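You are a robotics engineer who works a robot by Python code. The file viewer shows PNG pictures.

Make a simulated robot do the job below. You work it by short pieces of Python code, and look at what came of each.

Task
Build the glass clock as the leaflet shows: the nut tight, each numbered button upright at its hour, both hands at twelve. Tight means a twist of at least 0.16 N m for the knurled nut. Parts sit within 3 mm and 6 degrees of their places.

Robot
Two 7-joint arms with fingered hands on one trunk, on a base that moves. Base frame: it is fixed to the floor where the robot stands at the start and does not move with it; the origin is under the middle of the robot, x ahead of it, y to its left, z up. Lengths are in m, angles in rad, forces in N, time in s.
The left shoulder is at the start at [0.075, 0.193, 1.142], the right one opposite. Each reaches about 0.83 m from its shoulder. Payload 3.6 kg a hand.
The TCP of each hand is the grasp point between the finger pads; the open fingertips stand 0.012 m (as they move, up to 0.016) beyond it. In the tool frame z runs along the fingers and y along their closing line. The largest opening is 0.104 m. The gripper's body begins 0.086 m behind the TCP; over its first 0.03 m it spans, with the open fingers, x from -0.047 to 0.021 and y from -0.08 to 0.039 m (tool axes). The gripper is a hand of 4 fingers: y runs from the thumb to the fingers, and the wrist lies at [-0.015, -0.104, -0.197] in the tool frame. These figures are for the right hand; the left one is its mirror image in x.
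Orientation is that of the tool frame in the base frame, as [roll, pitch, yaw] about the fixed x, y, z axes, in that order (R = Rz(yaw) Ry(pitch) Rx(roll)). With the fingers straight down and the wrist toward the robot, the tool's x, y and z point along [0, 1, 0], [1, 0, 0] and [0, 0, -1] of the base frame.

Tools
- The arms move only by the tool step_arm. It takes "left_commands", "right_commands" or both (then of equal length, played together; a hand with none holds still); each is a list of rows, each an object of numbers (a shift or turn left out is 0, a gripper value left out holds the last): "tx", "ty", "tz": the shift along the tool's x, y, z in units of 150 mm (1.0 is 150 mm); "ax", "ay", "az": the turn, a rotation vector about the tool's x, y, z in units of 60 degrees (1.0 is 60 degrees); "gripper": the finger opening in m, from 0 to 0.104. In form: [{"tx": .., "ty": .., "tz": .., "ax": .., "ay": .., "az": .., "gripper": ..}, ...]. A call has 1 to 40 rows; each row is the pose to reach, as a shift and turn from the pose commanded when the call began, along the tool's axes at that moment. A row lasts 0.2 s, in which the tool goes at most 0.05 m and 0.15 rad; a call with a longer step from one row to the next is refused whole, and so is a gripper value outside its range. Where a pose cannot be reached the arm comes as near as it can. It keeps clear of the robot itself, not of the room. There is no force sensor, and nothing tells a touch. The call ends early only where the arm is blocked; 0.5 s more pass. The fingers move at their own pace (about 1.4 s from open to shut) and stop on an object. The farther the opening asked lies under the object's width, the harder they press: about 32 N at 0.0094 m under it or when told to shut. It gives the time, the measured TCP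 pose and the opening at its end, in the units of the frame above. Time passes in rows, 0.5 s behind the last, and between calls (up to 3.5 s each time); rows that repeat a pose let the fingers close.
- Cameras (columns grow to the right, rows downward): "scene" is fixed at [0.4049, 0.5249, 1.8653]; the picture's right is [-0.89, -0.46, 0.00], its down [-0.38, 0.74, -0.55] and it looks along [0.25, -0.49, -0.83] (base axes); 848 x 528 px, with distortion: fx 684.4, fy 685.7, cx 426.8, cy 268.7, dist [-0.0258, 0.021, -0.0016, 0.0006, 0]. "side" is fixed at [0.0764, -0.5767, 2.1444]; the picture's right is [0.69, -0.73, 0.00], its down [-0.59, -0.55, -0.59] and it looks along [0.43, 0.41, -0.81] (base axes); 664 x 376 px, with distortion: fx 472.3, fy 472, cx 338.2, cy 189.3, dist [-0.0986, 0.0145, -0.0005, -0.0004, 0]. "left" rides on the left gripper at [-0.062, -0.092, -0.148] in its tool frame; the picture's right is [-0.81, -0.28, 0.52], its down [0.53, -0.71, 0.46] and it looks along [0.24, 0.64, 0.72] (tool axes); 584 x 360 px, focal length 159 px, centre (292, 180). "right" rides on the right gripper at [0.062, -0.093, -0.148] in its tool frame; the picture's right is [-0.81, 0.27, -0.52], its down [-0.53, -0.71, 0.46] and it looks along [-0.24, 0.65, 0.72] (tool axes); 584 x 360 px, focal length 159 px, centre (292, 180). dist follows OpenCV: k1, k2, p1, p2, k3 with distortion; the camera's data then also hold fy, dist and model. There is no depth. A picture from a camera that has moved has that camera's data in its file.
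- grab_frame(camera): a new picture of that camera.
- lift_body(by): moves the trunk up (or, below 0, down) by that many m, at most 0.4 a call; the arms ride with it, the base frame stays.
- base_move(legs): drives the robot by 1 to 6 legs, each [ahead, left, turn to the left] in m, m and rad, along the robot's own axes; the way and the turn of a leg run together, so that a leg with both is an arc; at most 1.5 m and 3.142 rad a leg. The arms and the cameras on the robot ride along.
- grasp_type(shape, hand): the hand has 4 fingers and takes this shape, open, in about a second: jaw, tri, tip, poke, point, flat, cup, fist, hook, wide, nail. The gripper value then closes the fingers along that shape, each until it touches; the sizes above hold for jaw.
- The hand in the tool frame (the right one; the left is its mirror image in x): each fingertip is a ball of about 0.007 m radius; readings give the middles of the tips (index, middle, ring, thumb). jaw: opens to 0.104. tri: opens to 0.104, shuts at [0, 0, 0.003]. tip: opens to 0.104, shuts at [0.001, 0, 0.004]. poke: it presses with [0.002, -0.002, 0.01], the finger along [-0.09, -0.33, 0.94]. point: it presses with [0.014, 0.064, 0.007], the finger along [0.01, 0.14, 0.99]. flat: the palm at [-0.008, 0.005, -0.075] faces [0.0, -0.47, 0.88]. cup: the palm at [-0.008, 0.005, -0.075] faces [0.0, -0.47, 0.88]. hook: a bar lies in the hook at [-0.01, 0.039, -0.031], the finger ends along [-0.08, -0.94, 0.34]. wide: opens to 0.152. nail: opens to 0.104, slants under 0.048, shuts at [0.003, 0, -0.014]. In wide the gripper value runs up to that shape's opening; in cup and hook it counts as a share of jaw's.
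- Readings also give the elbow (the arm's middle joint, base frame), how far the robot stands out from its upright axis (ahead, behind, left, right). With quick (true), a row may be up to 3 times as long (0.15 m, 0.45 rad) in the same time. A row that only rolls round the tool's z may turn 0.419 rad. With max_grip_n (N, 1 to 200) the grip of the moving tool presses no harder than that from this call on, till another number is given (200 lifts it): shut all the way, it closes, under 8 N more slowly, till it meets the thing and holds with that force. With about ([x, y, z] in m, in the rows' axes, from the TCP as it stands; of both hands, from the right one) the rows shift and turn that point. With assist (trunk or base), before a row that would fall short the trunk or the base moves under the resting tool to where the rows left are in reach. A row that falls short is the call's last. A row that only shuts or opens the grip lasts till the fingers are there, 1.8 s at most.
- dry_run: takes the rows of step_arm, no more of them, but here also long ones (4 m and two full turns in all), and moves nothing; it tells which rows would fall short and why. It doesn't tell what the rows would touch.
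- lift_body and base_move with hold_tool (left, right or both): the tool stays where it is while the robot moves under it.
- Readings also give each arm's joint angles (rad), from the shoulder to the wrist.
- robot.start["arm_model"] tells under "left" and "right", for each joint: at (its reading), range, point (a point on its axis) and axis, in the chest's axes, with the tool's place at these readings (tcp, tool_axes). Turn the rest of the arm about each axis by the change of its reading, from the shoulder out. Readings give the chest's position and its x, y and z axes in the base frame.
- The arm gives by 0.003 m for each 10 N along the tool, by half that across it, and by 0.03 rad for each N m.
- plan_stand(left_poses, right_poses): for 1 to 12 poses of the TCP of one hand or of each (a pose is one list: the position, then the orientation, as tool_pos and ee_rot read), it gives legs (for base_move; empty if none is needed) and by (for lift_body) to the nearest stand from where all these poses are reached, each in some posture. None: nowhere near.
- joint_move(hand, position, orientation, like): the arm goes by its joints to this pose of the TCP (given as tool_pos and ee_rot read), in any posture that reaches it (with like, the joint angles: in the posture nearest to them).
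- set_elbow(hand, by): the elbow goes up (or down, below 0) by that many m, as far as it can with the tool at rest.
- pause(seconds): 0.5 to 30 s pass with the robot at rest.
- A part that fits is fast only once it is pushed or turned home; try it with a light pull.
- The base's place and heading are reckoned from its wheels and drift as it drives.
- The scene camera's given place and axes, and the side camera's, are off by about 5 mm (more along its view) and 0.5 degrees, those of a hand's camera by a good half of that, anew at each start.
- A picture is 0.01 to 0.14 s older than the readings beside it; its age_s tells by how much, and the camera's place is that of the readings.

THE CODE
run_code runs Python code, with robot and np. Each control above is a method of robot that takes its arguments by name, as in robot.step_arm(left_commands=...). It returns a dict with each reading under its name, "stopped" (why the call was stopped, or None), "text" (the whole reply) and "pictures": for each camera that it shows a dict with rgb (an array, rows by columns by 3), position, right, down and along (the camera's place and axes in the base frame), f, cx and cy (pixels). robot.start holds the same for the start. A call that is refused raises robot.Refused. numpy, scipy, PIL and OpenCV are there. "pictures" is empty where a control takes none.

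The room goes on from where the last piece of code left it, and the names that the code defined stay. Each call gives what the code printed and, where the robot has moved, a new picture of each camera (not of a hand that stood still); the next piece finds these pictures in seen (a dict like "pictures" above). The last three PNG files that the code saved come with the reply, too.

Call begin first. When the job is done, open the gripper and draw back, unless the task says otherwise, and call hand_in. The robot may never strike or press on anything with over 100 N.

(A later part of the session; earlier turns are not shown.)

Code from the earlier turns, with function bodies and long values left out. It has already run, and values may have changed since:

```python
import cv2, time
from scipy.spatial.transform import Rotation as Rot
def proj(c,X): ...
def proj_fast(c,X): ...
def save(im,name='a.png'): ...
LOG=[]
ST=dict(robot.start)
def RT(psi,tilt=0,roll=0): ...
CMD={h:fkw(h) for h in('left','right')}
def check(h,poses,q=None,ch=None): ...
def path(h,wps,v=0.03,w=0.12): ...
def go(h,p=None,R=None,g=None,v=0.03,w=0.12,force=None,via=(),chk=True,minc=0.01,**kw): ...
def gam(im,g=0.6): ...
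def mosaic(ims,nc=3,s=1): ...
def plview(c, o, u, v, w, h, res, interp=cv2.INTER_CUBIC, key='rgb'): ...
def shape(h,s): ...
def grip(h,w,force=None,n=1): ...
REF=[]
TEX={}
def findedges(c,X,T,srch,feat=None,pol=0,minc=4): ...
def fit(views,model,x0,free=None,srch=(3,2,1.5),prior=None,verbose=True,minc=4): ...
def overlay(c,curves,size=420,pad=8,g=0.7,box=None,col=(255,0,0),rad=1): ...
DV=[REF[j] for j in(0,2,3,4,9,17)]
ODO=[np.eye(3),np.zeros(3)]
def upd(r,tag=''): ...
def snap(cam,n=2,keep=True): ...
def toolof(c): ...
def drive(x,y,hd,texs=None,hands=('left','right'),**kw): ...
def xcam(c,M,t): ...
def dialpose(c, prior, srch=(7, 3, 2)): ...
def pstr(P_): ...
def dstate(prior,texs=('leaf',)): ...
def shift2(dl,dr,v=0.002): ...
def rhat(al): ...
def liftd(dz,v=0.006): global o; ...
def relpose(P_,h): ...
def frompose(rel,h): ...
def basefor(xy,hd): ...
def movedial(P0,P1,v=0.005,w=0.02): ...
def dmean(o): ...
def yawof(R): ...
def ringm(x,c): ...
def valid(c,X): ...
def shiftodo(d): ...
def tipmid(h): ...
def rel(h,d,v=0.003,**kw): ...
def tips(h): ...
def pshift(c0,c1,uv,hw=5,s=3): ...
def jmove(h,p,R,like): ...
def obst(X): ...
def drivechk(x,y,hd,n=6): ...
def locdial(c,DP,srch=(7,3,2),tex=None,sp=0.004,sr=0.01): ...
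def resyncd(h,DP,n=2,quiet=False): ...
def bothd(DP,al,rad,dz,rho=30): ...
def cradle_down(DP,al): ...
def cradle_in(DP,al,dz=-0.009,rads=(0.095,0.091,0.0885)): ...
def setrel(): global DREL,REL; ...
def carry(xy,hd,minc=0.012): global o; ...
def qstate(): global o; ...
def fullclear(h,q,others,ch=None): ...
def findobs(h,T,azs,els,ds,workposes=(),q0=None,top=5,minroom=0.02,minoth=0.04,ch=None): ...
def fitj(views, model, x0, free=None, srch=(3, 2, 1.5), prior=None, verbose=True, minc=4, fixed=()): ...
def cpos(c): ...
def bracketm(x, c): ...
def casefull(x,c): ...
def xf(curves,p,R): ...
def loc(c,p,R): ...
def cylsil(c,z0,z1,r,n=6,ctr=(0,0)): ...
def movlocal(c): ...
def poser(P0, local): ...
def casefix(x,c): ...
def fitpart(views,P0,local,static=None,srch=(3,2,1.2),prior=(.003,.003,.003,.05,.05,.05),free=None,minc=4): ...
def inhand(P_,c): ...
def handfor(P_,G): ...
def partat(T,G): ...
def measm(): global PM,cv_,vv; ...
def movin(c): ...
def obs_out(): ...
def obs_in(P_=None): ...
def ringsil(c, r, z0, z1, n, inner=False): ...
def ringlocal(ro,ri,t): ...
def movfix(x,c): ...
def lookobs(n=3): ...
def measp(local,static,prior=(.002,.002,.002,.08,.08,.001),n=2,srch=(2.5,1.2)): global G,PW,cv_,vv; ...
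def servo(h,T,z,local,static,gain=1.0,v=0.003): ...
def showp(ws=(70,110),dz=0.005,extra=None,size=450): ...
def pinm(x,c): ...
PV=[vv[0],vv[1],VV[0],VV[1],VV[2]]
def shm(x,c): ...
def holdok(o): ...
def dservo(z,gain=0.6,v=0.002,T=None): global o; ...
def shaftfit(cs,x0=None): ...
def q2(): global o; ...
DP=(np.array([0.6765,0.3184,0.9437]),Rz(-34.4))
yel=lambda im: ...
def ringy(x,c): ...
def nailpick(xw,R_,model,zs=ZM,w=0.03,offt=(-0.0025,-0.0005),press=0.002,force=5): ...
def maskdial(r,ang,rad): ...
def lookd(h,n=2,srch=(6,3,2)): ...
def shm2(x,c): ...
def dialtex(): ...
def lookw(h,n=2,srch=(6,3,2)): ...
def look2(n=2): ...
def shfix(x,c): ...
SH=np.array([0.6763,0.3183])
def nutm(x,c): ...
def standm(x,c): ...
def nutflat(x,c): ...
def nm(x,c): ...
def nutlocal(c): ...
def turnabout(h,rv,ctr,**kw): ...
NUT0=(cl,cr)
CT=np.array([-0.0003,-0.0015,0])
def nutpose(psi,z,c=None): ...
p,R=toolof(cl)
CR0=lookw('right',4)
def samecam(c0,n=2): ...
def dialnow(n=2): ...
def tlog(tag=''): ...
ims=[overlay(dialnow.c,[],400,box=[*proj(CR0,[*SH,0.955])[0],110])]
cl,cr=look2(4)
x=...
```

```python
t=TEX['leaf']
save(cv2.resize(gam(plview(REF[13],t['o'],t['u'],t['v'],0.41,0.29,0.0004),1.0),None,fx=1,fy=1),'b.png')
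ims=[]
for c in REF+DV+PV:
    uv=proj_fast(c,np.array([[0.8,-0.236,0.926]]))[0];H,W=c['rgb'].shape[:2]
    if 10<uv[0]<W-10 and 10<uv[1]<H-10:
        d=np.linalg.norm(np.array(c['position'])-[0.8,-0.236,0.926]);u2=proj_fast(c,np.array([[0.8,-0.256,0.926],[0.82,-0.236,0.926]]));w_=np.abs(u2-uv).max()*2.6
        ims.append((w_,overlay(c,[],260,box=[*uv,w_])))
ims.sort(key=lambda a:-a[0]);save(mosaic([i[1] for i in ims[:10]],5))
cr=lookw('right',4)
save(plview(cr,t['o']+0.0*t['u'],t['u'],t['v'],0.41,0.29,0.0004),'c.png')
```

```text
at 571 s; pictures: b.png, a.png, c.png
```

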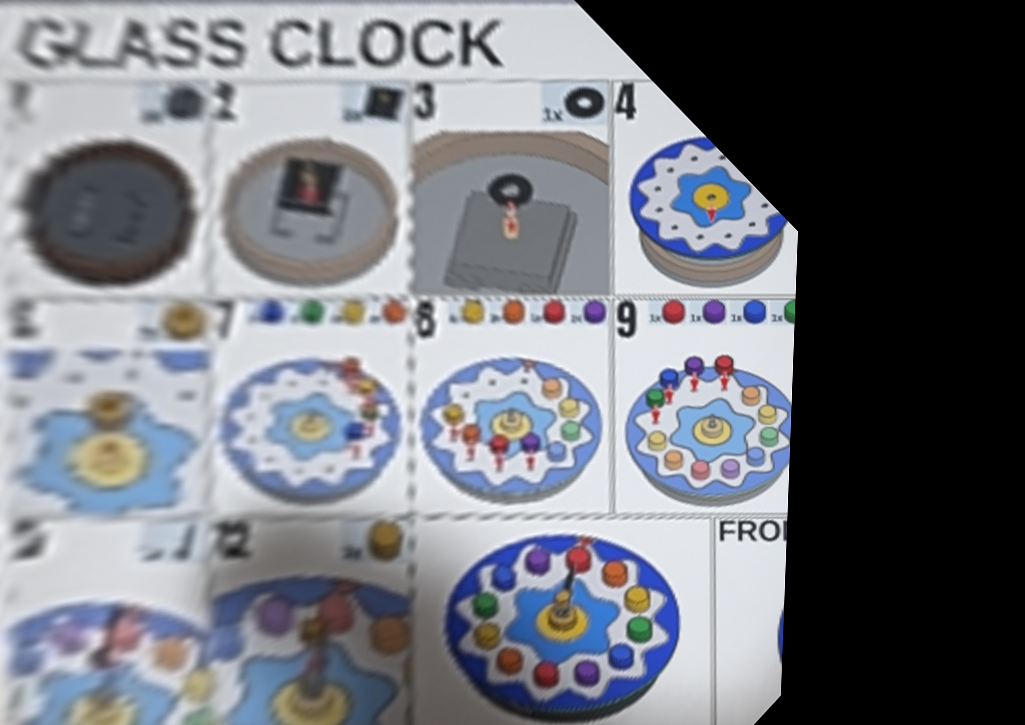

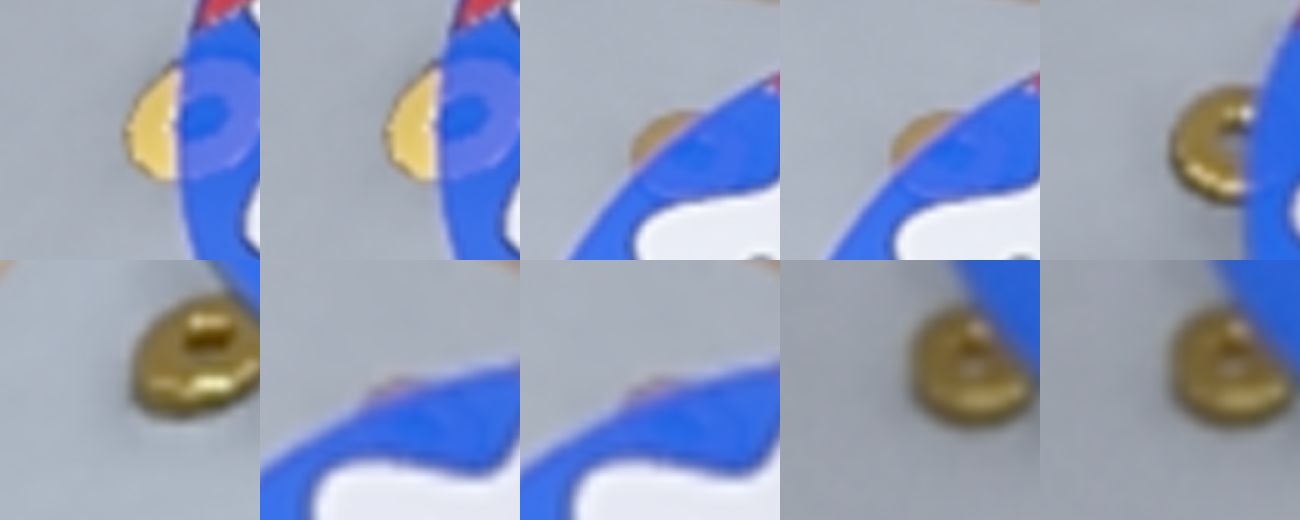

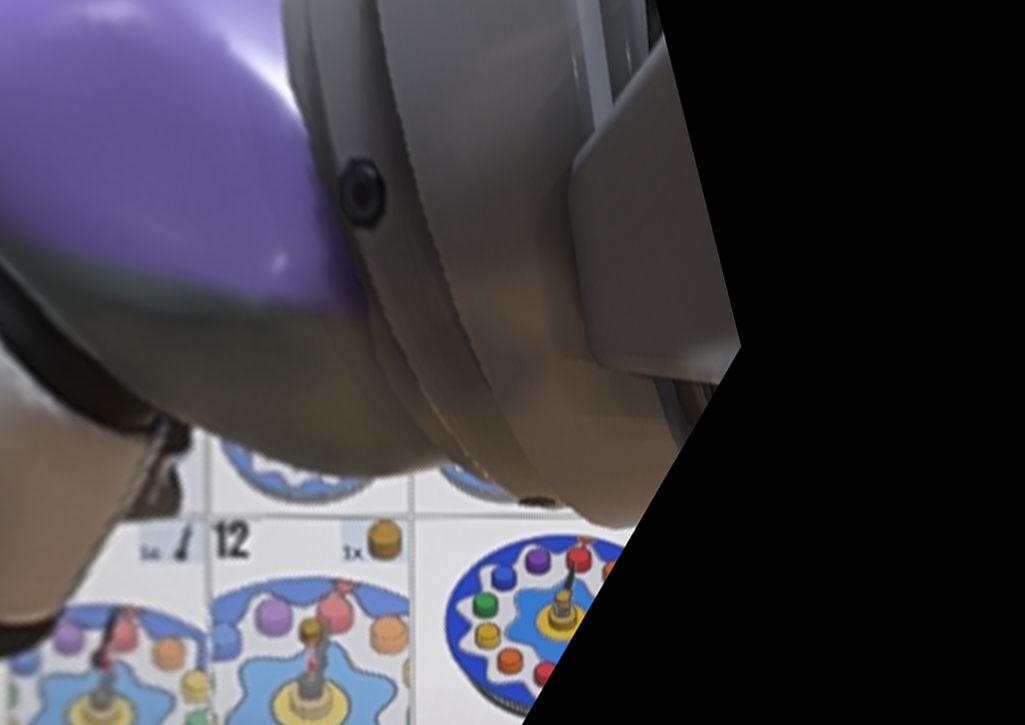

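```python
shape('left','nail')
CT=np.array([-0.002,0.0,0])
go('left',*nutpose(25,0.965),g=0.034,force=3,chk=False,v=0.01)
go('left',*nutpose(25,0.9425),v=0.005,chk=False)
cl=lookw('left',2);p,R=toolof(cl);e=R.T@(np.r_[SH,0.953]-p);print(p,e)
OFF=(R@np.r_[e[:2]-CT[:2],0])[:2];print(OFF)
go('left',*nutpose(25,0.9360,SH+OFF),v=0.002,chk=False);tlog('down')
ims=[]
for F in(3,6,10):
    grip('left',0.0,force=F,n=3);upd(robot.pause(seconds=1));tlog(F);print(ST['left_grip_width'])
    ims.append(overlay(dialnow.c,[],450,box=[*proj(CR0,[*SH,0.953])[0],80]))
save(mosaic(ims,3))
```

```text
[0.6749 0.3204 0.9424] [-0.0025  0.0004 -0.0106]
[ 0.0005 -0.0003]
down dial [0.6776 0.3191 0.9428] yaw -34.75 tilt [-0.1  -0.47] | err mm [-0.7  0.6  1.8] mrad [ 5.3 -1.8 -3.2] z 0.9378 [ -2.3  23.9 -13.9  10.5  -3.5 -47.1  -2.6 -25.3 -15.5]
3 dial [0.6775 0.3185 0.9428] yaw -34.19 tilt [-0.1  -0.56] | err mm [-0.7  0.7  1.3] mrad [ 2.4  0.1 -5.1] z 0.9373 [ -3.9  13.3 -13.6   7.7  -4.2 -52.6  -2.4 -16.1 -15. ]
0.0143
6 dial [0.6774 0.3188 0.9426] yaw -33.99 tilt [-0.26 -0.54] | err mm [0.1 0.1 1.5] mrad [ 1.2 -2.9 -5.7] z 0.9375 [ -3.4  12.6 -14.    9.3  -2.7 -59.4  -2.8 -13.8 -15.9]
0.0112
10 dial [0.6774 0.3185 0.9428] yaw -33.80 tilt [-0.23 -0.45] | err mm [-0.5  0.4  1.5] mrad [ 1.2 -2.1 -5.6] z 0.9375 [ -4.3  11.5 -13.4   9.3  -2.7 -59.4  -3.3 -13.4 -16.3]
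0.0105
at 584 s; pictures: scene, left, side, a.png
```

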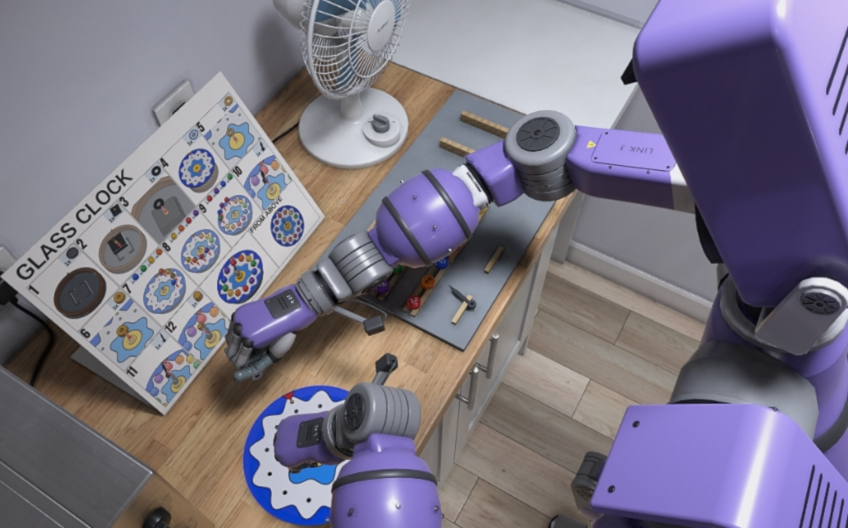

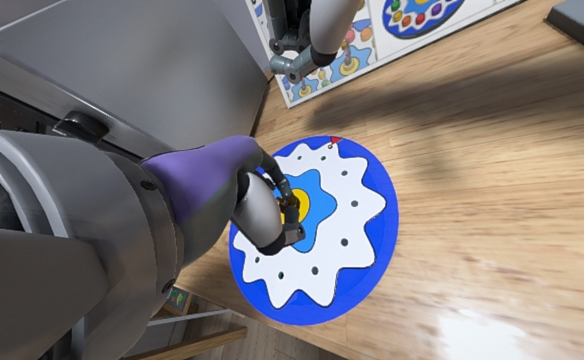

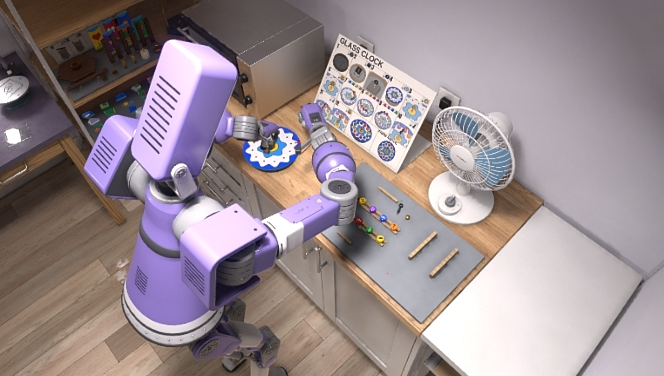

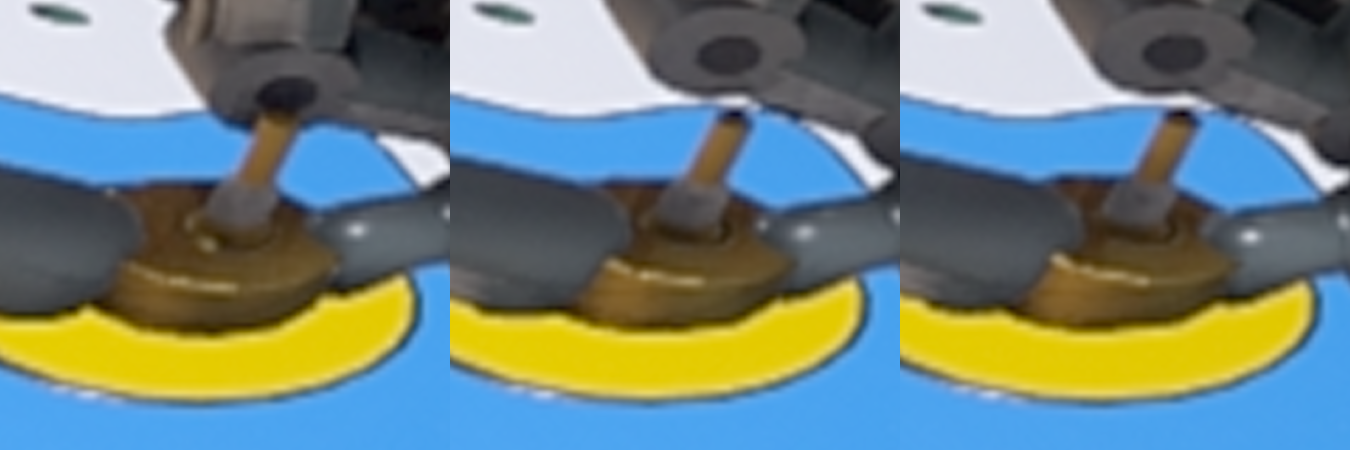

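```python
grip('left',0.034,n=2)
rel('left',[0,0,0.04],v=0.008)
shape('left','tri');CT=np.array([-0.0003,-0.0015,0])
def dyaw(P_): return np.degrees(np.arctan2(P_[1][1,0],P_[1][0,0]))
def stroke(a,b,F,z=0.9548,steps=3,off=np.array([0.001,0.001]),maxrot=3,w=0.07,verbose=True):
    c0=SH+off
    go('left',*nutpose(a,0.962,c0),via=[(np.r_[CMD['left'][0][:2],max(0.962,CMD['left'][0][2])],None)],g=0.034,force=F,v=0.006,w=0.25,chk=False)
    go('left',*nutpose(a,z,c0),v=0.003,chk=False)
    grip('left',0.0,force=F,n=2);y0=dyaw(dialnow())
    for ps in np.linspace(a,b,steps+1)[1:]:
        go('left',*nutpose(ps,z,c0),w=w,chk=False);P_=tlog('%d'%ps) if verbose else dialnow()
        if P_ is None or abs(dyaw(P_)-y0)>maxrot: break
    im=overlay(dialnow.c,[],340,box=[*proj(CR0,[*SH,0.953])[0],90])
    grip('left',0.034,n=1);rel('left',[0,0,0.006],v=0.003);return im,P_
ims=[]
for k in range(4):
    im,P_=stroke(30,-60,6,steps=2);ims.append(overlay(samecam(CR0),[],340,box=[*proj(CR0,[*SH,0.953])[0],70],g=0.55))
    if abs(dyaw(P_)+34.4)>3: break
go('left',*nutpose(10,0.99),via=[nutpose(-60,0.975)],v=0.008,chk=False)
ims.append(overlay(samecam(CR0,4),[],340,box=[*proj(CR0,[*SH,0.953])[0],70],g=0.55))
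save(mosaic(ims,3))
```

```text
-15 dial [0.6775 0.3186 0.9426] yaw -34.12 tilt [-0.17 -0.52] | err mm [-0.6 -0.5  1.5] mrad [2.4 2.9 2.6] z 0.9563 [ -7.4   9.    4.7   9.1   8.    3.4   0.  -14.2   3.1]
-60 dial [0.6772 0.3188 0.9426] yaw -34.31 tilt [-0.15 -0.5 ] | err mm [ 0.9 -0.   1.7] mrad [-2.2 -0.2  0.2] z 0.9565 [ -9.    8.2   4.1   8.8   7.2   4.    0.1 -14.9   2.9]
-15 dial [0.6767 0.3182 0.943 ] yaw -33.91 tilt [-0.15 -0.48] | err mm [-0.8  0.2  2. ] mrad [1.1 5.2 1.2] z 0.9568 [ -9.2   9.2   3.5   9.9   8.    4.1  -0.5 -13.4   2.7]
-60 dial [0.677  0.3187 0.9427] yaw -34.16 tilt [-0.12 -0.46] | err mm [0.3 0.3 1.9] mrad [2.1 1.7 9.9] z 0.9567 [ -9.8   9.4   4.    9.9   8.    4.1  -1.1 -13.5   3.5]
-15 dial [0.6774 0.3182 0.9428] yaw -34.13 tilt [-0.24 -0.45] | err mm [-0.2 -0.8  1.7] mrad [-1.6 -0.1 -1.9] z 0.9565 [ -8.7   5.2   5.    8.5   8.    4.    1.3 -15.1   3.4]
-60 dial [0.6773 0.3188 0.9426] yaw -34.30 tilt [-0.26 -0.59] | err mm [-0.4 -1.2  1.7] mrad [-3.3 -0.5  1.8] z 0.9565 [ -8.7   5.2   5.    8.5   8.    4.    1.3 -16.4   2.7]
-15 dial [0.677  0.3185 0.9427] yaw -34.00 tilt [-0.03 -0.52] | err mm [-0.2  0.4  1.5] mrad [3.2 4.2 8.9] z 0.9563 [ -9.4   9.9   3.6   9.    8.7   2.9   0.  -14.7   3.2]
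-60 dial [0.6767 0.3182 0.9431] yaw -33.98 tilt [-0.24 -0.37] | err mm [0.4 0.9 1.2] mrad [ 2.3  3.  15.7] z 0.956 [ -9.2  11.    3.4   9.    9.    2.5  -1.3 -13.6   2.6]
at 643 s; pictures: scene, left, side, a.png
```

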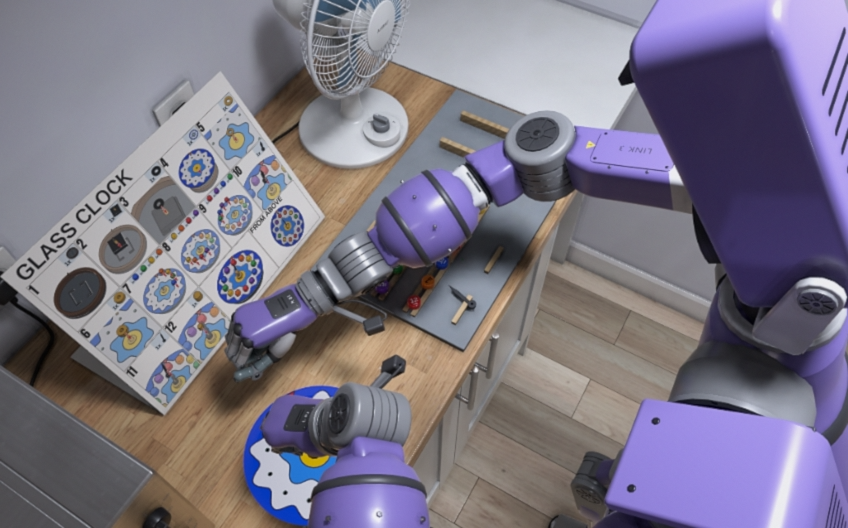

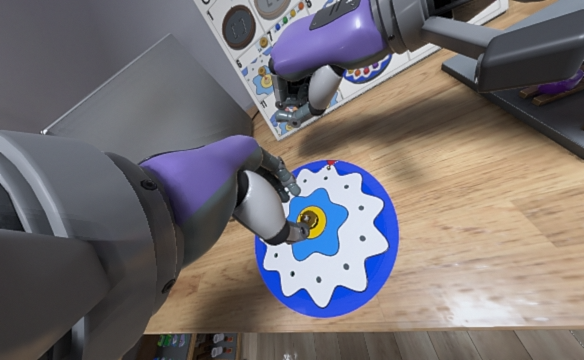

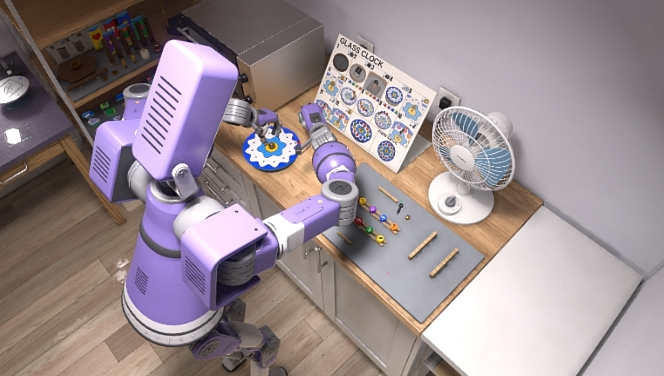

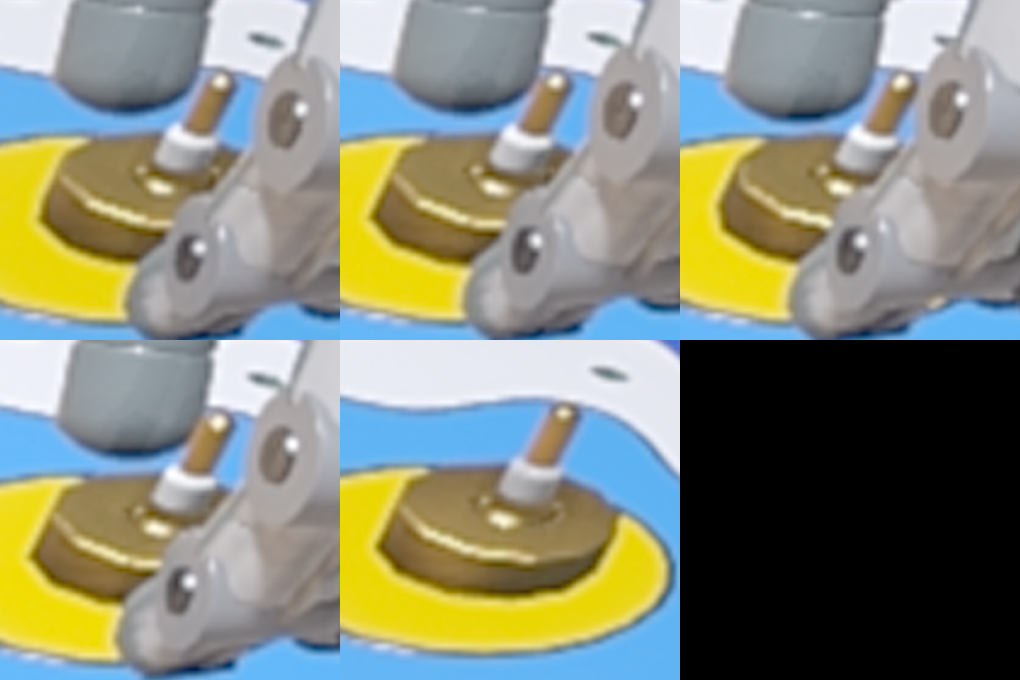

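```python
shape('left','nail')
CT=np.array([-0.002,0.0,0])
go('left',*nutpose(25,0.965),g=0.034,force=4,chk=False,v=0.01)
go('left',*nutpose(25,0.9425),v=0.005,chk=False)
cl=lookw('left',2);p,R=toolof(cl);e=R.T@(np.r_[SH,0.953]-p);print(p,e)
OFF=(R@np.r_[e[:2]-CT[:2],0])[:2];print(OFF)
go('left',*nutpose(25,0.9385,SH+0.7*OFF),v=0.002,chk=False);tlog('down')
grip('left',0.0,force=4,n=3);tlog('closed');print(ST['left_grip_width'])
B_=[*proj(CR0,[*SH,0.955])[0],80]
ims=[overlay(dialnow.c,[],450,box=B_)]
for k in range(2):
    rel('left',[0,0,0.003],v=0.001);tlog('up');print(ST['left_grip_width']);ims.append(overlay(dialnow.c,[],450,box=B_))
save(mosaic(ims,3))
```

```text
[0.675  0.3201 0.943 ] [-0.0022  0.0003 -0.01  ]
[0.0004 0.    ]
down dial [0.6766 0.3184 0.9429] yaw -34.04 tilt [-0.23 -0.48] | err mm [0.8 0.  1.2] mrad [-1.   3.9 -2.5] z 0.9397 [ -2.3  24.2 -14.3   8.6  -3.5 -47.2  -1.4 -25.5 -14.1]
closed dial [0.6766 0.3186 0.9428] yaw -33.84 tilt [-0.27 -0.48] | err mm [ 0.7 -0.3  1.5] mrad [-1.6  3.1 -2.5] z 0.94 [ -3.1  15.5 -12.6   9.3  -3.9 -53.   -3.3 -17.7 -14.8]
0.0165
up dial [0.677  0.3189 0.9423] yaw -33.83 tilt [-0.36 -0.55] | err mm [-0.2  0.6  2.3] mrad [-2.1  1.  -2.2] z 0.9438 [ -3.5  14.  -14.4   8.9  -2.7 -54.4  -2.9 -17.1 -15.5]
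0.0161
up dial [0.6763 0.3184 0.943 ] yaw -33.87 tilt [-0.23 -0.53] | err mm [0.7 0.4 1.2] mrad [-0.8  2.5  0.1] z 0.9457 [ -2.8  14.9 -12.1   8.9  -2.7 -54.4  -3.  -16.3 -14.7]
0.0151
at 652 s; pictures: scene, left, side, a.png
```

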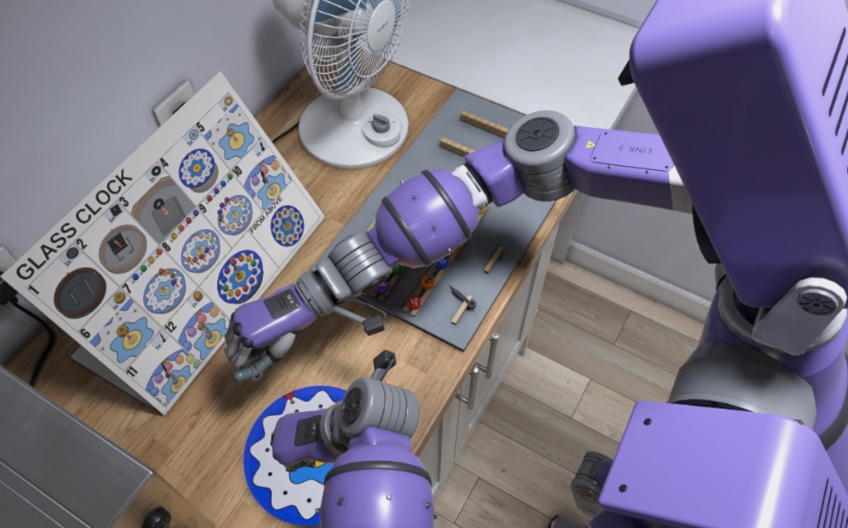

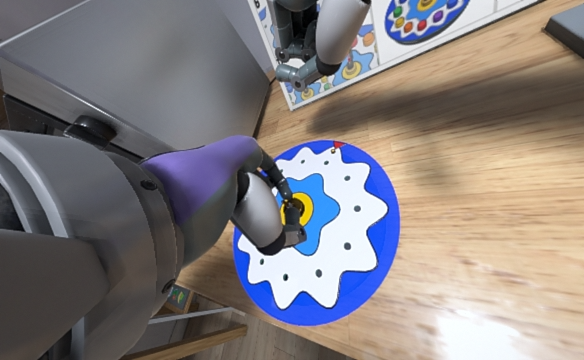

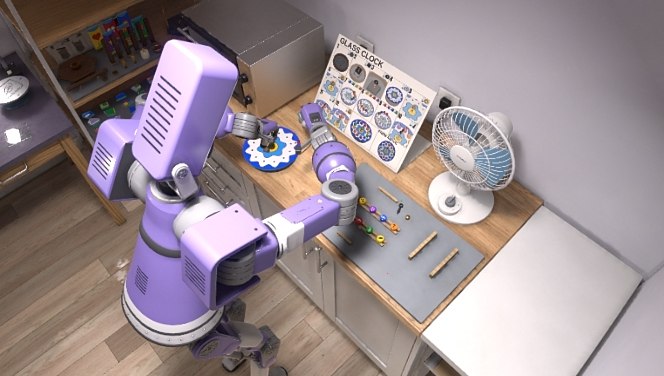

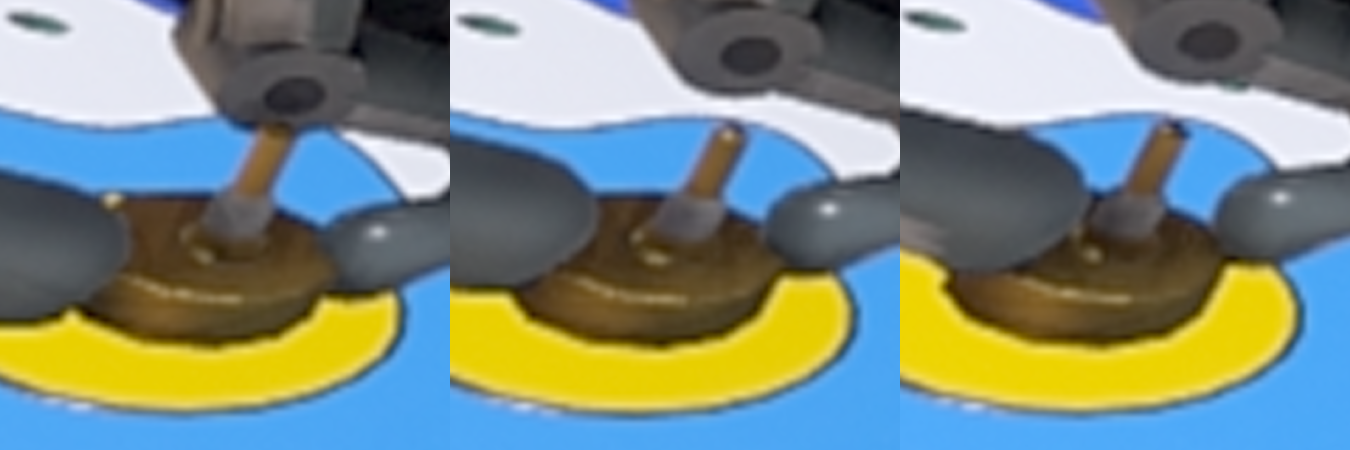

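```python
grip('left',0.034,n=2)
go('left',*nutpose(10,0.995),via=[nutpose(25,0.975)],v=0.008,chk=False)
shape('left','tri');CT=np.array([-0.0003,-0.0015,0])
def nutang(c,N=12,show=False):
    x=fit([c],lambda x,c:nm(x,c)[:1],[*SH,0.953,0,0,0.0114,0.0077,0.004],free=[0,1,2],srch=(2.5,1.2),prior=[.001,.001,.0007,.1,.1,.002,.002,.001],verbose=False)
    l=loc(c,x[:3],np.eye(3));X,T=ringsil(l,0.0114,-0.0077,0,180);a=np.arctan2(X[:,1],X[:,0]);X=X+x[:3]
    uv,n,ok,b=findedges(c,X,T,1.3);u0=proj_fast(c,X);ur=(proj_fast(c,X+1e-3*np.c_[np.cos(a),np.sin(a),0*a])-u0);g=(ur*n).sum(1)
    d=((uv-u0)*n).sum(1)/g;ca=np.arctan2(l['position'][1],l['position'][0]);da=np.abs((a-ca+np.pi)%(2*np.pi)-np.pi)
    ok&=(da<np.radians(75))&(b>15)
    out={}
    for N_ in ([N] if not show else [8,10,12,14,16,18,20,24]):
        A=np.c_[np.cos(N_*a),np.sin(N_*a),np.ones_like(a),np.cos(a),np.sin(a),np.cos(2*a),np.sin(2*a),np.cos(3*a),np.sin(3*a)][ok]
        w=np.abs(g[ok]);s=np.linalg.lstsq(A*w[:,None],d[ok]*w,rcond=None)[0];out[N_]=(round(float(np.hypot(*s[:2])),3),round(float(np.degrees(np.arctan2(s[1],s[0]))/N_%(360/N_)),1))
    return out if show else (*out[N],x[:3].round(4))
c=samecam(CR0,4)
for k in(NUT0[1],c): print(nutang(k,show=True),nutang(k))
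save(mosaic([overlay(k,[],600,box=[*proj(k,[*SH,0.955])[0],60],g=0.55) for k in(NUT0[1],c)],2))
```

```text
{8: (0.054, 6.9), 10: (0.012, 16.0), 12: (0.092, 17.7), 14: (0.039, 21.4), 16: (0.059, 0.6), 18: (0.034, 5.4), 20: (0.033, 4.3), 24: (0.026, 6.5)} (0.092, 17.7, array([0.6764, 0.3181, 0.9537]))
{8: (0.033, 40.8), 10: (0.053, 12.0), 12: (0.14, 20.2), 14: (0.038, 0.6), 16: (0.061, 3.3), 18: (0.044, 4.9), 20: (0.011, 11.3), 24: (0.016, 5.0)} (0.14, 20.2, array([0.6761, 0.3168, 0.9532]))
at 656 s; pictures: scene, left, side, a.png
```

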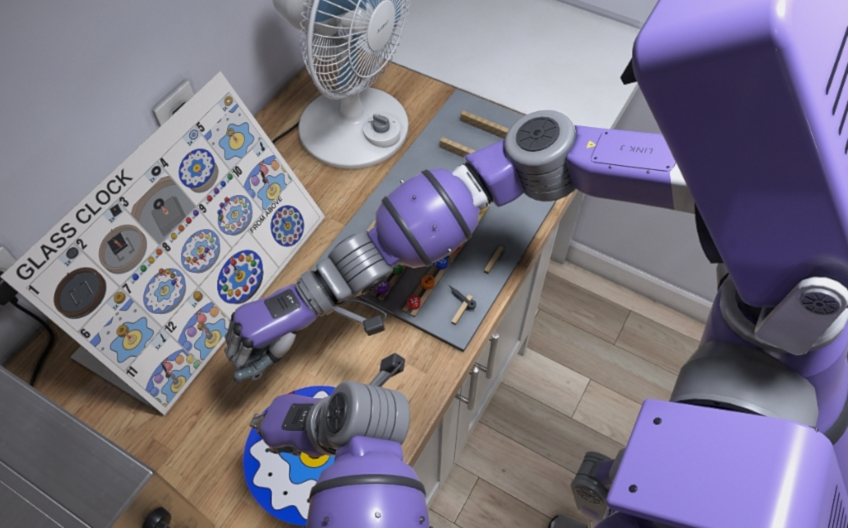

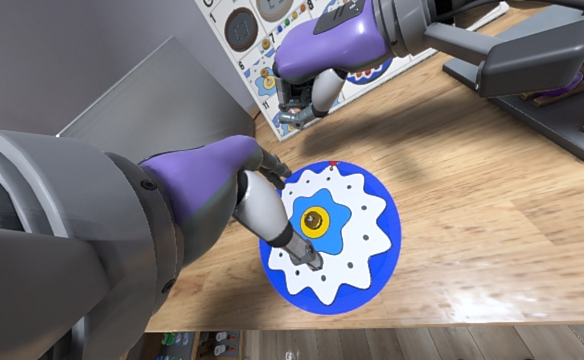

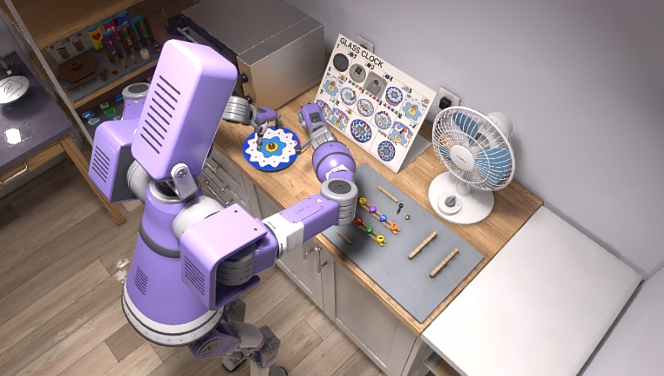

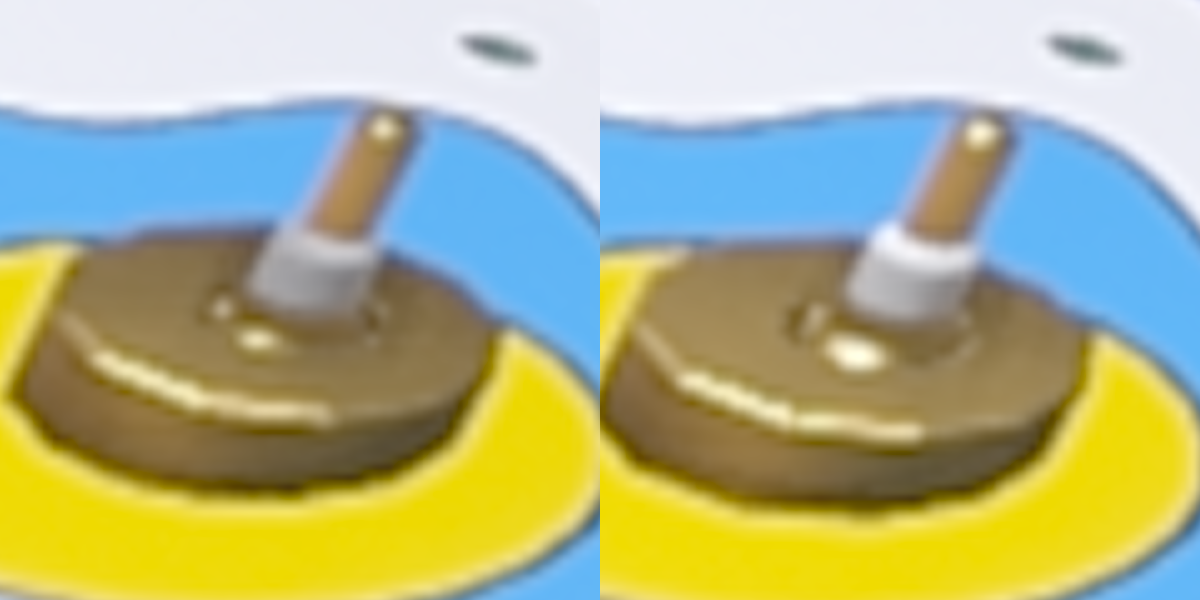

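```python
def lookn():
    go('left',*nutpose(10,0.985),via=[(np.r_[CMD['left'][0][:2],0.975],None)],v=0.012,w=0.25,chk=False)
    c=samecam(CR0,4);r=nutang(c);P_=dialpose(c,DP);print('NUT',r,'dial',pstr(P_));lookn.c=c;return r
ims=[]
r=lookn()
for a,b in((20,10),(20,10),(30,-70),(30,-70)):
    print('stroke',a-b);stroke(a,b,6,steps=1);r=lookn();ims.append(overlay(lookn.c,[],340,box=[*proj(CR0,[*SH,0.953])[0],70],g=0.55))
save(mosaic(ims,4))
```

```text
NUT (0.161, 19.3, array([0.6761, 0.3166, 0.9532])) dial [0.6765 0.3184 0.9428] yaw -33.67 tilt [-0.05 -0.33]
stroke 10
10 dial [0.6775 0.3195 0.9428] yaw -34.04 tilt [-0.08 -0.5 ] | err mm [-0.1 -4.1  7.3] mrad [-1.4  0.9 -5.5] z 0.9621 [ -7.8   4.8   3.3   7.9  14.8   3.6  -1.3 -11.1   1.6]
NUT (0.09, 13.9, array([0.677 , 0.318 , 0.9535])) dial [0.6763 0.3187 0.9428] yaw -33.87 tilt [-0.13 -0.38]
stroke 10
10 dial [0.6776 0.3183 0.9428] yaw -33.94 tilt [-0.12 -0.53] | err mm [1.8 0.6 8.4] mrad [ 0.2 -3.5  2.4] z 0.9632 [ -9.1   2.9   2.    8.    6.4   3.5   0.5 -13.6   1.7]
NUT (0.107, 0.8, array([0.6773, 0.3173, 0.9531])) dial [0.6768 0.318  0.9429] yaw -33.35 tilt [-0.09 -0.3 ]
stroke 100
-70 dial [0.6767 0.3183 0.9431] yaw -33.82 tilt [-0.22 -0.38] | err mm [0.5 0.3 1.6] mrad [1.2 0.4 2.6] z 0.9564 [ -8.4  10.8   3.8   8.8   6.5   3.9  -2.1 -14.    2.8]
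NUT (0.122, 15.0, array([0.6767, 0.3169, 0.9532])) dial [0.6761 0.3185 0.9429] yaw -33.55 tilt [-0.02 -0.32]
stroke 100
-70 dial [0.676 0.318 0.943] yaw -33.40 tilt [-0.17 -0.44] | err mm [1.4 0.  0.9] mrad [-9.9 -0.6 -4.1] z 0.9557 [ -9.4   9.1   3.8   9.2   7.    3.1   0.4 -15.5   3.5]
NUT (0.163, 9.5, array([0.6768, 0.3166, 0.9533])) dial [0.6759 0.3179 0.9428] yaw -32.95 tilt [-0.1  -0.42]
at 703 s; pictures: scene, left, side, a.png
```

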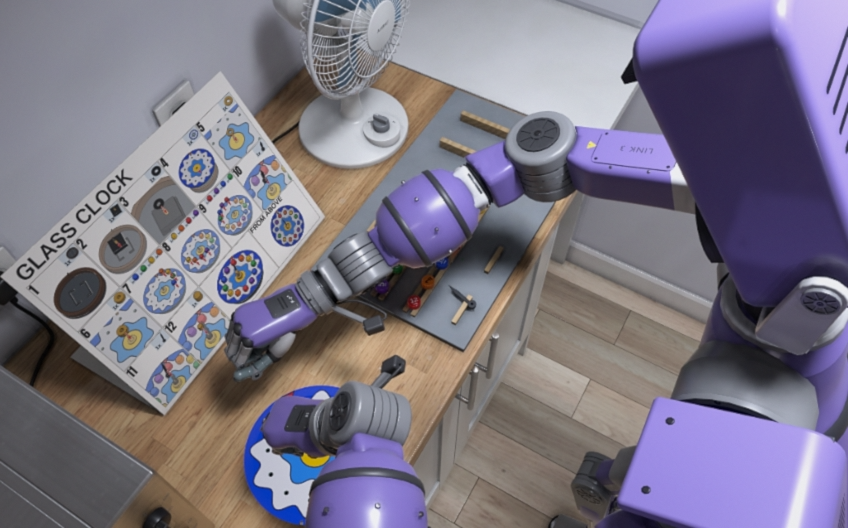

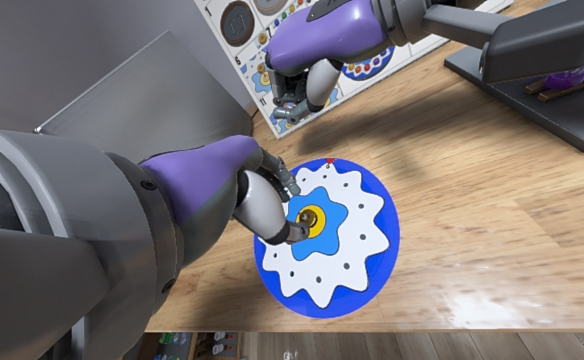

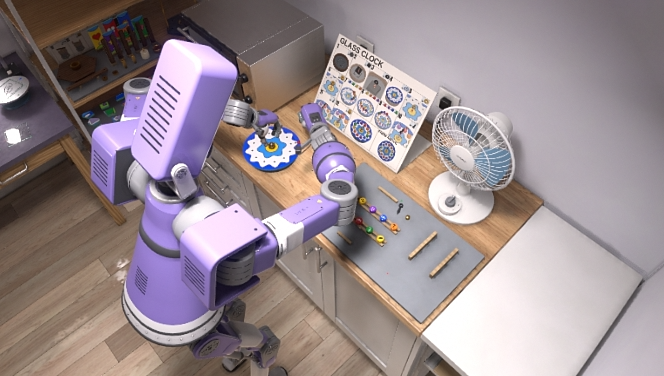

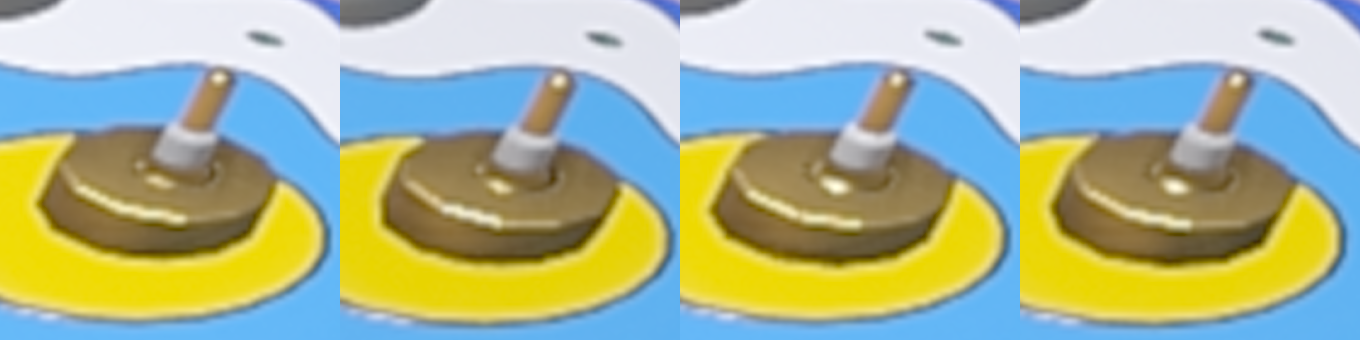

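```python
for tag,r in LOG[-32:]:
    print(r['t'],np.round(ODO[0]@r['left_tool_pos']+ODO[1],4),np.degrees(r['left_ee_rot'][2]).round(0)-90,r['left_grip_width'],r['chest position'],(np.array(r['left_fingertips'])[[0,1,3]]*1e3).round(1).ravel(),r['stopped'])
```

```text
653.3 [0.6771 0.3197 0.9445] 26.0 0.0345 [0.2347, 0.0892, 1.2824] [ -2.1  24.2 -14.7   9.   -3.7 -47.7  -0.7 -25.  -15.2] None
655.1 [0.6782 0.3204 0.9955] 11.0 0.0345 [0.2348, 0.0896, 1.2835] [ -2.1  24.2 -14.7   9.   -3.7 -47.7  -0.7 -25.  -15.2] None
656.0 [0.6783 0.3206 0.9952] 11.0 0.0988 [0.2349, 0.0896, 1.2835] [ -7.   56.2   4.3   8.6  53.2   5.   -2.1 -59.    1.9] None
657.0 [0.6774 0.3179 0.9863] 11.0 0.0985 [0.2348, 0.0895, 1.2835] [ -8.6  57.3   3.3   7.5  58.9   5.    0.6 -59.    1.9] None
659.5 [0.68   0.32   0.9615] 21.0 0.0352 [0.235, 0.0896, 1.2835] [ -9.1  23.8   4.    7.9  23.6   4.3   0.6 -25.6   3.4] None
660.3 [0.6783 0.3196 0.9564] 21.0 0.0351 [0.2346, 0.0895, 1.2836] [ -9.1  23.8   4.    9.   24.2   4.    0.6 -25.6   3.4] None
661.4 [0.6788 0.3188 0.9559] 21.0 0.0197 [0.2344, 0.0893, 1.2836] [ -9.2  11.8   4.5   7.7  20.6   3.9   0.9 -17.9   2.6] None
662.5 [0.6781 0.3164 0.9623] 11.0 0.0137 [0.2344, 0.09, 1.2837] [ -7.8   4.8   3.3   7.9  14.8   3.6  -1.3 -11.1   1.6] None
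663.7 [0.6798 0.3201 0.9556] 11.0 0.0344 [0.2351, 0.0902, 1.2837] [ -7.7  25.    3.6   7.7  25.5   3.4  -0.6 -25.4   3.3] None
664.5 [0.679  0.3205 0.9607] 11.0 0.0339 [0.2352, 0.0902, 1.2837] [ -7.1  24.2   4.6   7.7  23.8   3.2  -0.6 -25.4   3.3] None
665.5 [0.6782 0.3198 0.9836] 11.0 0.0338 [0.2352, 0.0902, 1.2837] [ -7.1  24.2   4.6   7.7  23.8   3.2  -0.6 -25.4   3.3] None
667.0 [0.6801 0.3206 0.9619] 21.0 0.0338 [0.2353, 0.0903, 1.2837] [ -7.1  24.2   4.6   7.7  23.8   3.2  -0.6 -25.4   3.3] None
667.9 [0.681  0.3201 0.9559] 21.0 0.0338 [0.2352, 0.0903, 1.2838] [ -7.1  24.2   4.6   7.7  23.8   3.2  -0.6 -25.4   3.3] None
668.8 [0.6788 0.3206 0.9564] 21.0 0.0126 [0.2348, 0.0901, 1.2838] [ -9.2  12.5   5.2   9.4  12.9   3.8   0.5 -16.8   3.8] None
670.8 [0.6813 0.3215 0.9624] 11.0 0.0078 [0.2336, 0.0891, 1.2835] [ -9.1   2.9   2.    8.    6.4   3.5   0.5 -13.6   1.7] None
671.9 [0.6795 0.3198 0.9555] 11.0 0.0358 [0.2348, 0.0909, 1.2838] [ -8.3  23.7   3.9   8.9  24.1   4.   -0.1 -25.4   3.6] None
673.3 [0.6789 0.3195 0.9616] 11.0 0.0355 [0.2348, 0.0909, 1.2838] [ -8.3  23.7   3.9   8.9  24.1   4.   -0.1 -25.4   3.6] None
674.4 [0.6797 0.3184 0.9848] 11.0 0.0355 [0.2348, 0.0909, 1.2838] [ -8.3  23.7   3.9   8.9  24.1   4.   -0.1 -25.4   3.6] None
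675.8 [0.6771 0.3209 0.9617] 31.0 0.0355 [0.234, 0.09, 1.2839] [ -8.3  23.7   3.9   8.9  24.1   4.   -0.1 -25.4   3.6] None
676.7 [0.6789 0.321  0.9556] 31.0 0.0354 [0.2336, 0.09, 1.284] [ -8.3  23.7   3.9   8.9  24.1   4.   -0.1 -25.4   3.6] None
677.6 [0.6787 0.321  0.9556] 31.0 0.0204 [0.2335, 0.0899, 1.284] [ -8.2  16.3   3.4   9.6  14.6   4.2   0.3 -20.2   3.2] None
684.1 [0.6771 0.3183 0.9558] -69.0 0.0068 [0.2343, 0.0891, 1.2849] [ -8.4  10.8   3.8   8.8   6.5   3.9  -2.1 -14.    2.8] None
685.8 [0.6769 0.3179 0.9557] -69.0 0.0335 [0.2343, 0.089, 1.2849] [ -9.4  23.7   4.3   9.2  25.4   3.7  -0.2 -25.1   2.6] None
686.6 [0.6785 0.3183 0.9596] -69.0 0.0328 [0.2346, 0.0891, 1.2848] [ -9.   24.4   4.6   9.   23.9   4.2   1.3 -26.2   3.6] None
688.7 [0.6769 0.3189 0.9855] 11.0 0.0324 [0.2333, 0.0917, 1.2851] [ -8.8  23.9   5.2   9.   23.9   4.2  -0.8 -24.6   3.2] None
690.2 [0.679  0.3199 0.9601] 31.0 0.0324 [0.2336, 0.0917, 1.2847] [ -8.8  23.9   5.2   9.   23.9   4.2  -0.8 -24.6   3.2] None
691.2 [0.6791 0.3199 0.9565] 31.0 0.033 [0.2332, 0.0918, 1.2847] [ -9.3  24.    3.9   9.   23.9   4.2  -0.8 -24.6   3.2] None
692.1 [0.6776 0.3201 0.9557] 31.0 0.0142 [0.233, 0.0917, 1.2847] [ -8.9  14.3   4.5   8.6  14.2   4.   -0.1 -16.9   4.3] None
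698.3 [0.6786 0.3176 0.9563] -69.0 0.0062 [0.2328, 0.0916, 1.2854] [ -9.4   9.1   3.8   9.2   7.    3.1   0.4 -15.5   3.5] None
700.1 [0.6751 0.3185 0.9544] -69.0 0.0357 [0.2349, 0.0895, 1.2842] [ -8.8  23.2   3.    8.8  22.9   2.9   0.1 -23.4   1.5] None
701.0 [0.6781 0.3174 0.9595] -69.0 0.0355 [0.2352, 0.0894, 1.2842] [ -8.7  24.1   4.5   9.5  23.9   3.9  -0.1 -24.9   3. ] None
703.2 [0.6773 0.3192 0.9846] 11.0 0.034 [0.2364, 0.0902, 1.2836] [ -8.7  24.1   4.5   9.5  23.9   3.9  -0.1 -24.9   3. ] None
at 703 s; pictures: none, as the robot has not moved
```

```python
shape('left','tip');CT=np.array([-0.0003,-0.0005,0])
def stroke(a,b,F,z=0.9548,steps=1,off=None,maxrot=3,w=0.07,wait=1.5,pic=False):
    global OFF
    c0=SH+OFF
    go('left',*nutpose(a,0.962,c0),via=[(np.r_[CMD['left'][0][:2],max(0.962,CMD['left'][0][2])],None)],g=0.032,force=F,v=0.006,w=0.25,chk=False)
    go('left',*nutpose(a,z,c0),v=0.003,chk=False)
    grip('left',0.0,force=F,n=2);upd(robot.pause(seconds=wait));P_=tlog('shut %.4f'%ST['left_grip_width']);y0=dyaw(P_);stroke.c0=dialnow.c
    for ps in np.linspace(a,b,steps+1)[1:]:
        go('left',*nutpose(ps,z,c0),w=w,chk=False);P_=tlog('%d %.4f'%(ps,ST['left_grip_width']))
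        if P_ is None or abs(dyaw(P_)-y0)>maxrot: break
    stroke.c1=dialnow.c
    grip('left',0.032,n=1);rel('left',[0,0,0.006],v=0.003);return P_
OFF=np.array([0.0003,-0.0003]);ims=[]
r=lookn()
for a,b,F in((20,10,2),(20,10,2),(20,0,2)):
    print('stroke',a-b,F);stroke(a,b,F);r=lookn();ims+=[overlay(k,[],340,box=[*proj(CR0,[*SH,0.953])[0],80],g=0.55) for k in(stroke.c0,stroke.c1,lookn.c)]
save(mosaic(ims,3))
```

```text
NUT (0.138, 9.9, array([0.677 , 0.3166, 0.9532])) dial [0.6761 0.3176 0.9431] yaw -33.04 tilt [-0.05 -0.25]
stroke 10 2
shut 0.0151 dial [0.677  0.3174 0.9428] yaw -33.27 tilt [-0.07 -0.37] | err mm [0.5 1.2 1.5] mrad [-5.1 -1.3 -8.8] z 0.9563 [ -1.3  14.    3.9   7.4  -3.3 -49.5  -0.1 -19.    3. ]
10 0.0154 dial [0.6769 0.3175 0.9429] yaw -33.57 tilt [-0.14 -0.38] | err mm [0.3 0.6 2.4] mrad [ 0.6 -3.8 -3.9] z 0.9572 [ -0.7  13.8   4.2   9.2  -3.2 -51.4   0.4 -18.2   3. ]
NUT (0.112, 28.2, array([0.6762, 0.3164, 0.9532])) dial [0.6766 0.3174 0.9428] yaw -33.45 tilt [-0.03 -0.31]
stroke 10 2
shut 0.0334 dial [0.6772 0.318  0.9425] yaw -33.00 tilt [-0.28 -0.67] | err mm [-0.5  0.3  0.1] mrad [-9.6 -3.9 -9.3] z 0.9549 [ -1.6  22.7   4.5   9.1  -4.2 -47.1   0.4 -22.6   3.5]
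10 0.0294 dial [0.6772 0.3178 0.9425] yaw -33.55 tilt [-0.14 -0.5 ] | err mm [0.2 0.9 2.1] mrad [-1.7 -4.5 -5.6] z 0.9569 [  0.3  22.8   5.    9.1  -4.2 -47.1   0.9 -23.6   3.3]
NUT (0.101, 27.7, array([0.6762, 0.3165, 0.9532])) dial [0.6766 0.3175 0.9427] yaw -33.45 tilt [-0.08 -0.3 ]
stroke 20 2
shut 0.0103 dial [0.677  0.3174 0.9429] yaw -33.43 tilt [-0.1  -0.41] | err mm [-0.7  0.3  2.4] mrad [-5.9 -0.1 -9.5] z 0.9572 [ -0.8  12.3   4.5   8.8  -3.1 -50.7   1.1 -17.2   4.5]
0 0.0103 dial [0.677  0.3175 0.9427] yaw -33.41 tilt [-0.06 -0.37] | err mm [-0.2  0.5  2.1] mrad [-3.4 -2.3 -3.6] z 0.9569 [  0.2  13.    4.    7.7  -3.5 -51.2  -0.3 -15.4   2.7]
Traceback (most recent call last):
  File "code137", line 16, in <module>
    print('stroke',a-b,F);stroke(a,b,F);r=lookn();ims+=[overlay(k,[],340,box=[*proj(CR0,[*SH,0.953])[0],80],g=0.55) for k in(stroke.c0,stroke.c1,lookn.c)]
                                          ~~~~~^^
  File "code135", line 2, in lookn
    go('left',*nutpose(10,0.985),via=[(np.r_[CMD['left'][0][:2],0.975],None)],v=0.012,w=0.25,chk=False)
    ~~^^^^^^^^^^^^^^^^^^^^^^^^^^^^^^^^^^^^^^^^^^^^^^^^^^^^^^^^^^^^^^^^^^^^^^^^^^^^^^^^^^^^^^^^^^^^^^^^^
  File "code9", line 81, in go
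    return play(h,ps,g,force,**kw)
  File "code34", line 72, in play
    r=upd(robot.step_arm(**a),tag);CMD[h]=sg[-1][0]
          ~~~~~~~~~~~~~~^^^^^
Refused: row 3 steps farther than a row can; nothing moved
at 743 s; pictures: scene, left, side
```

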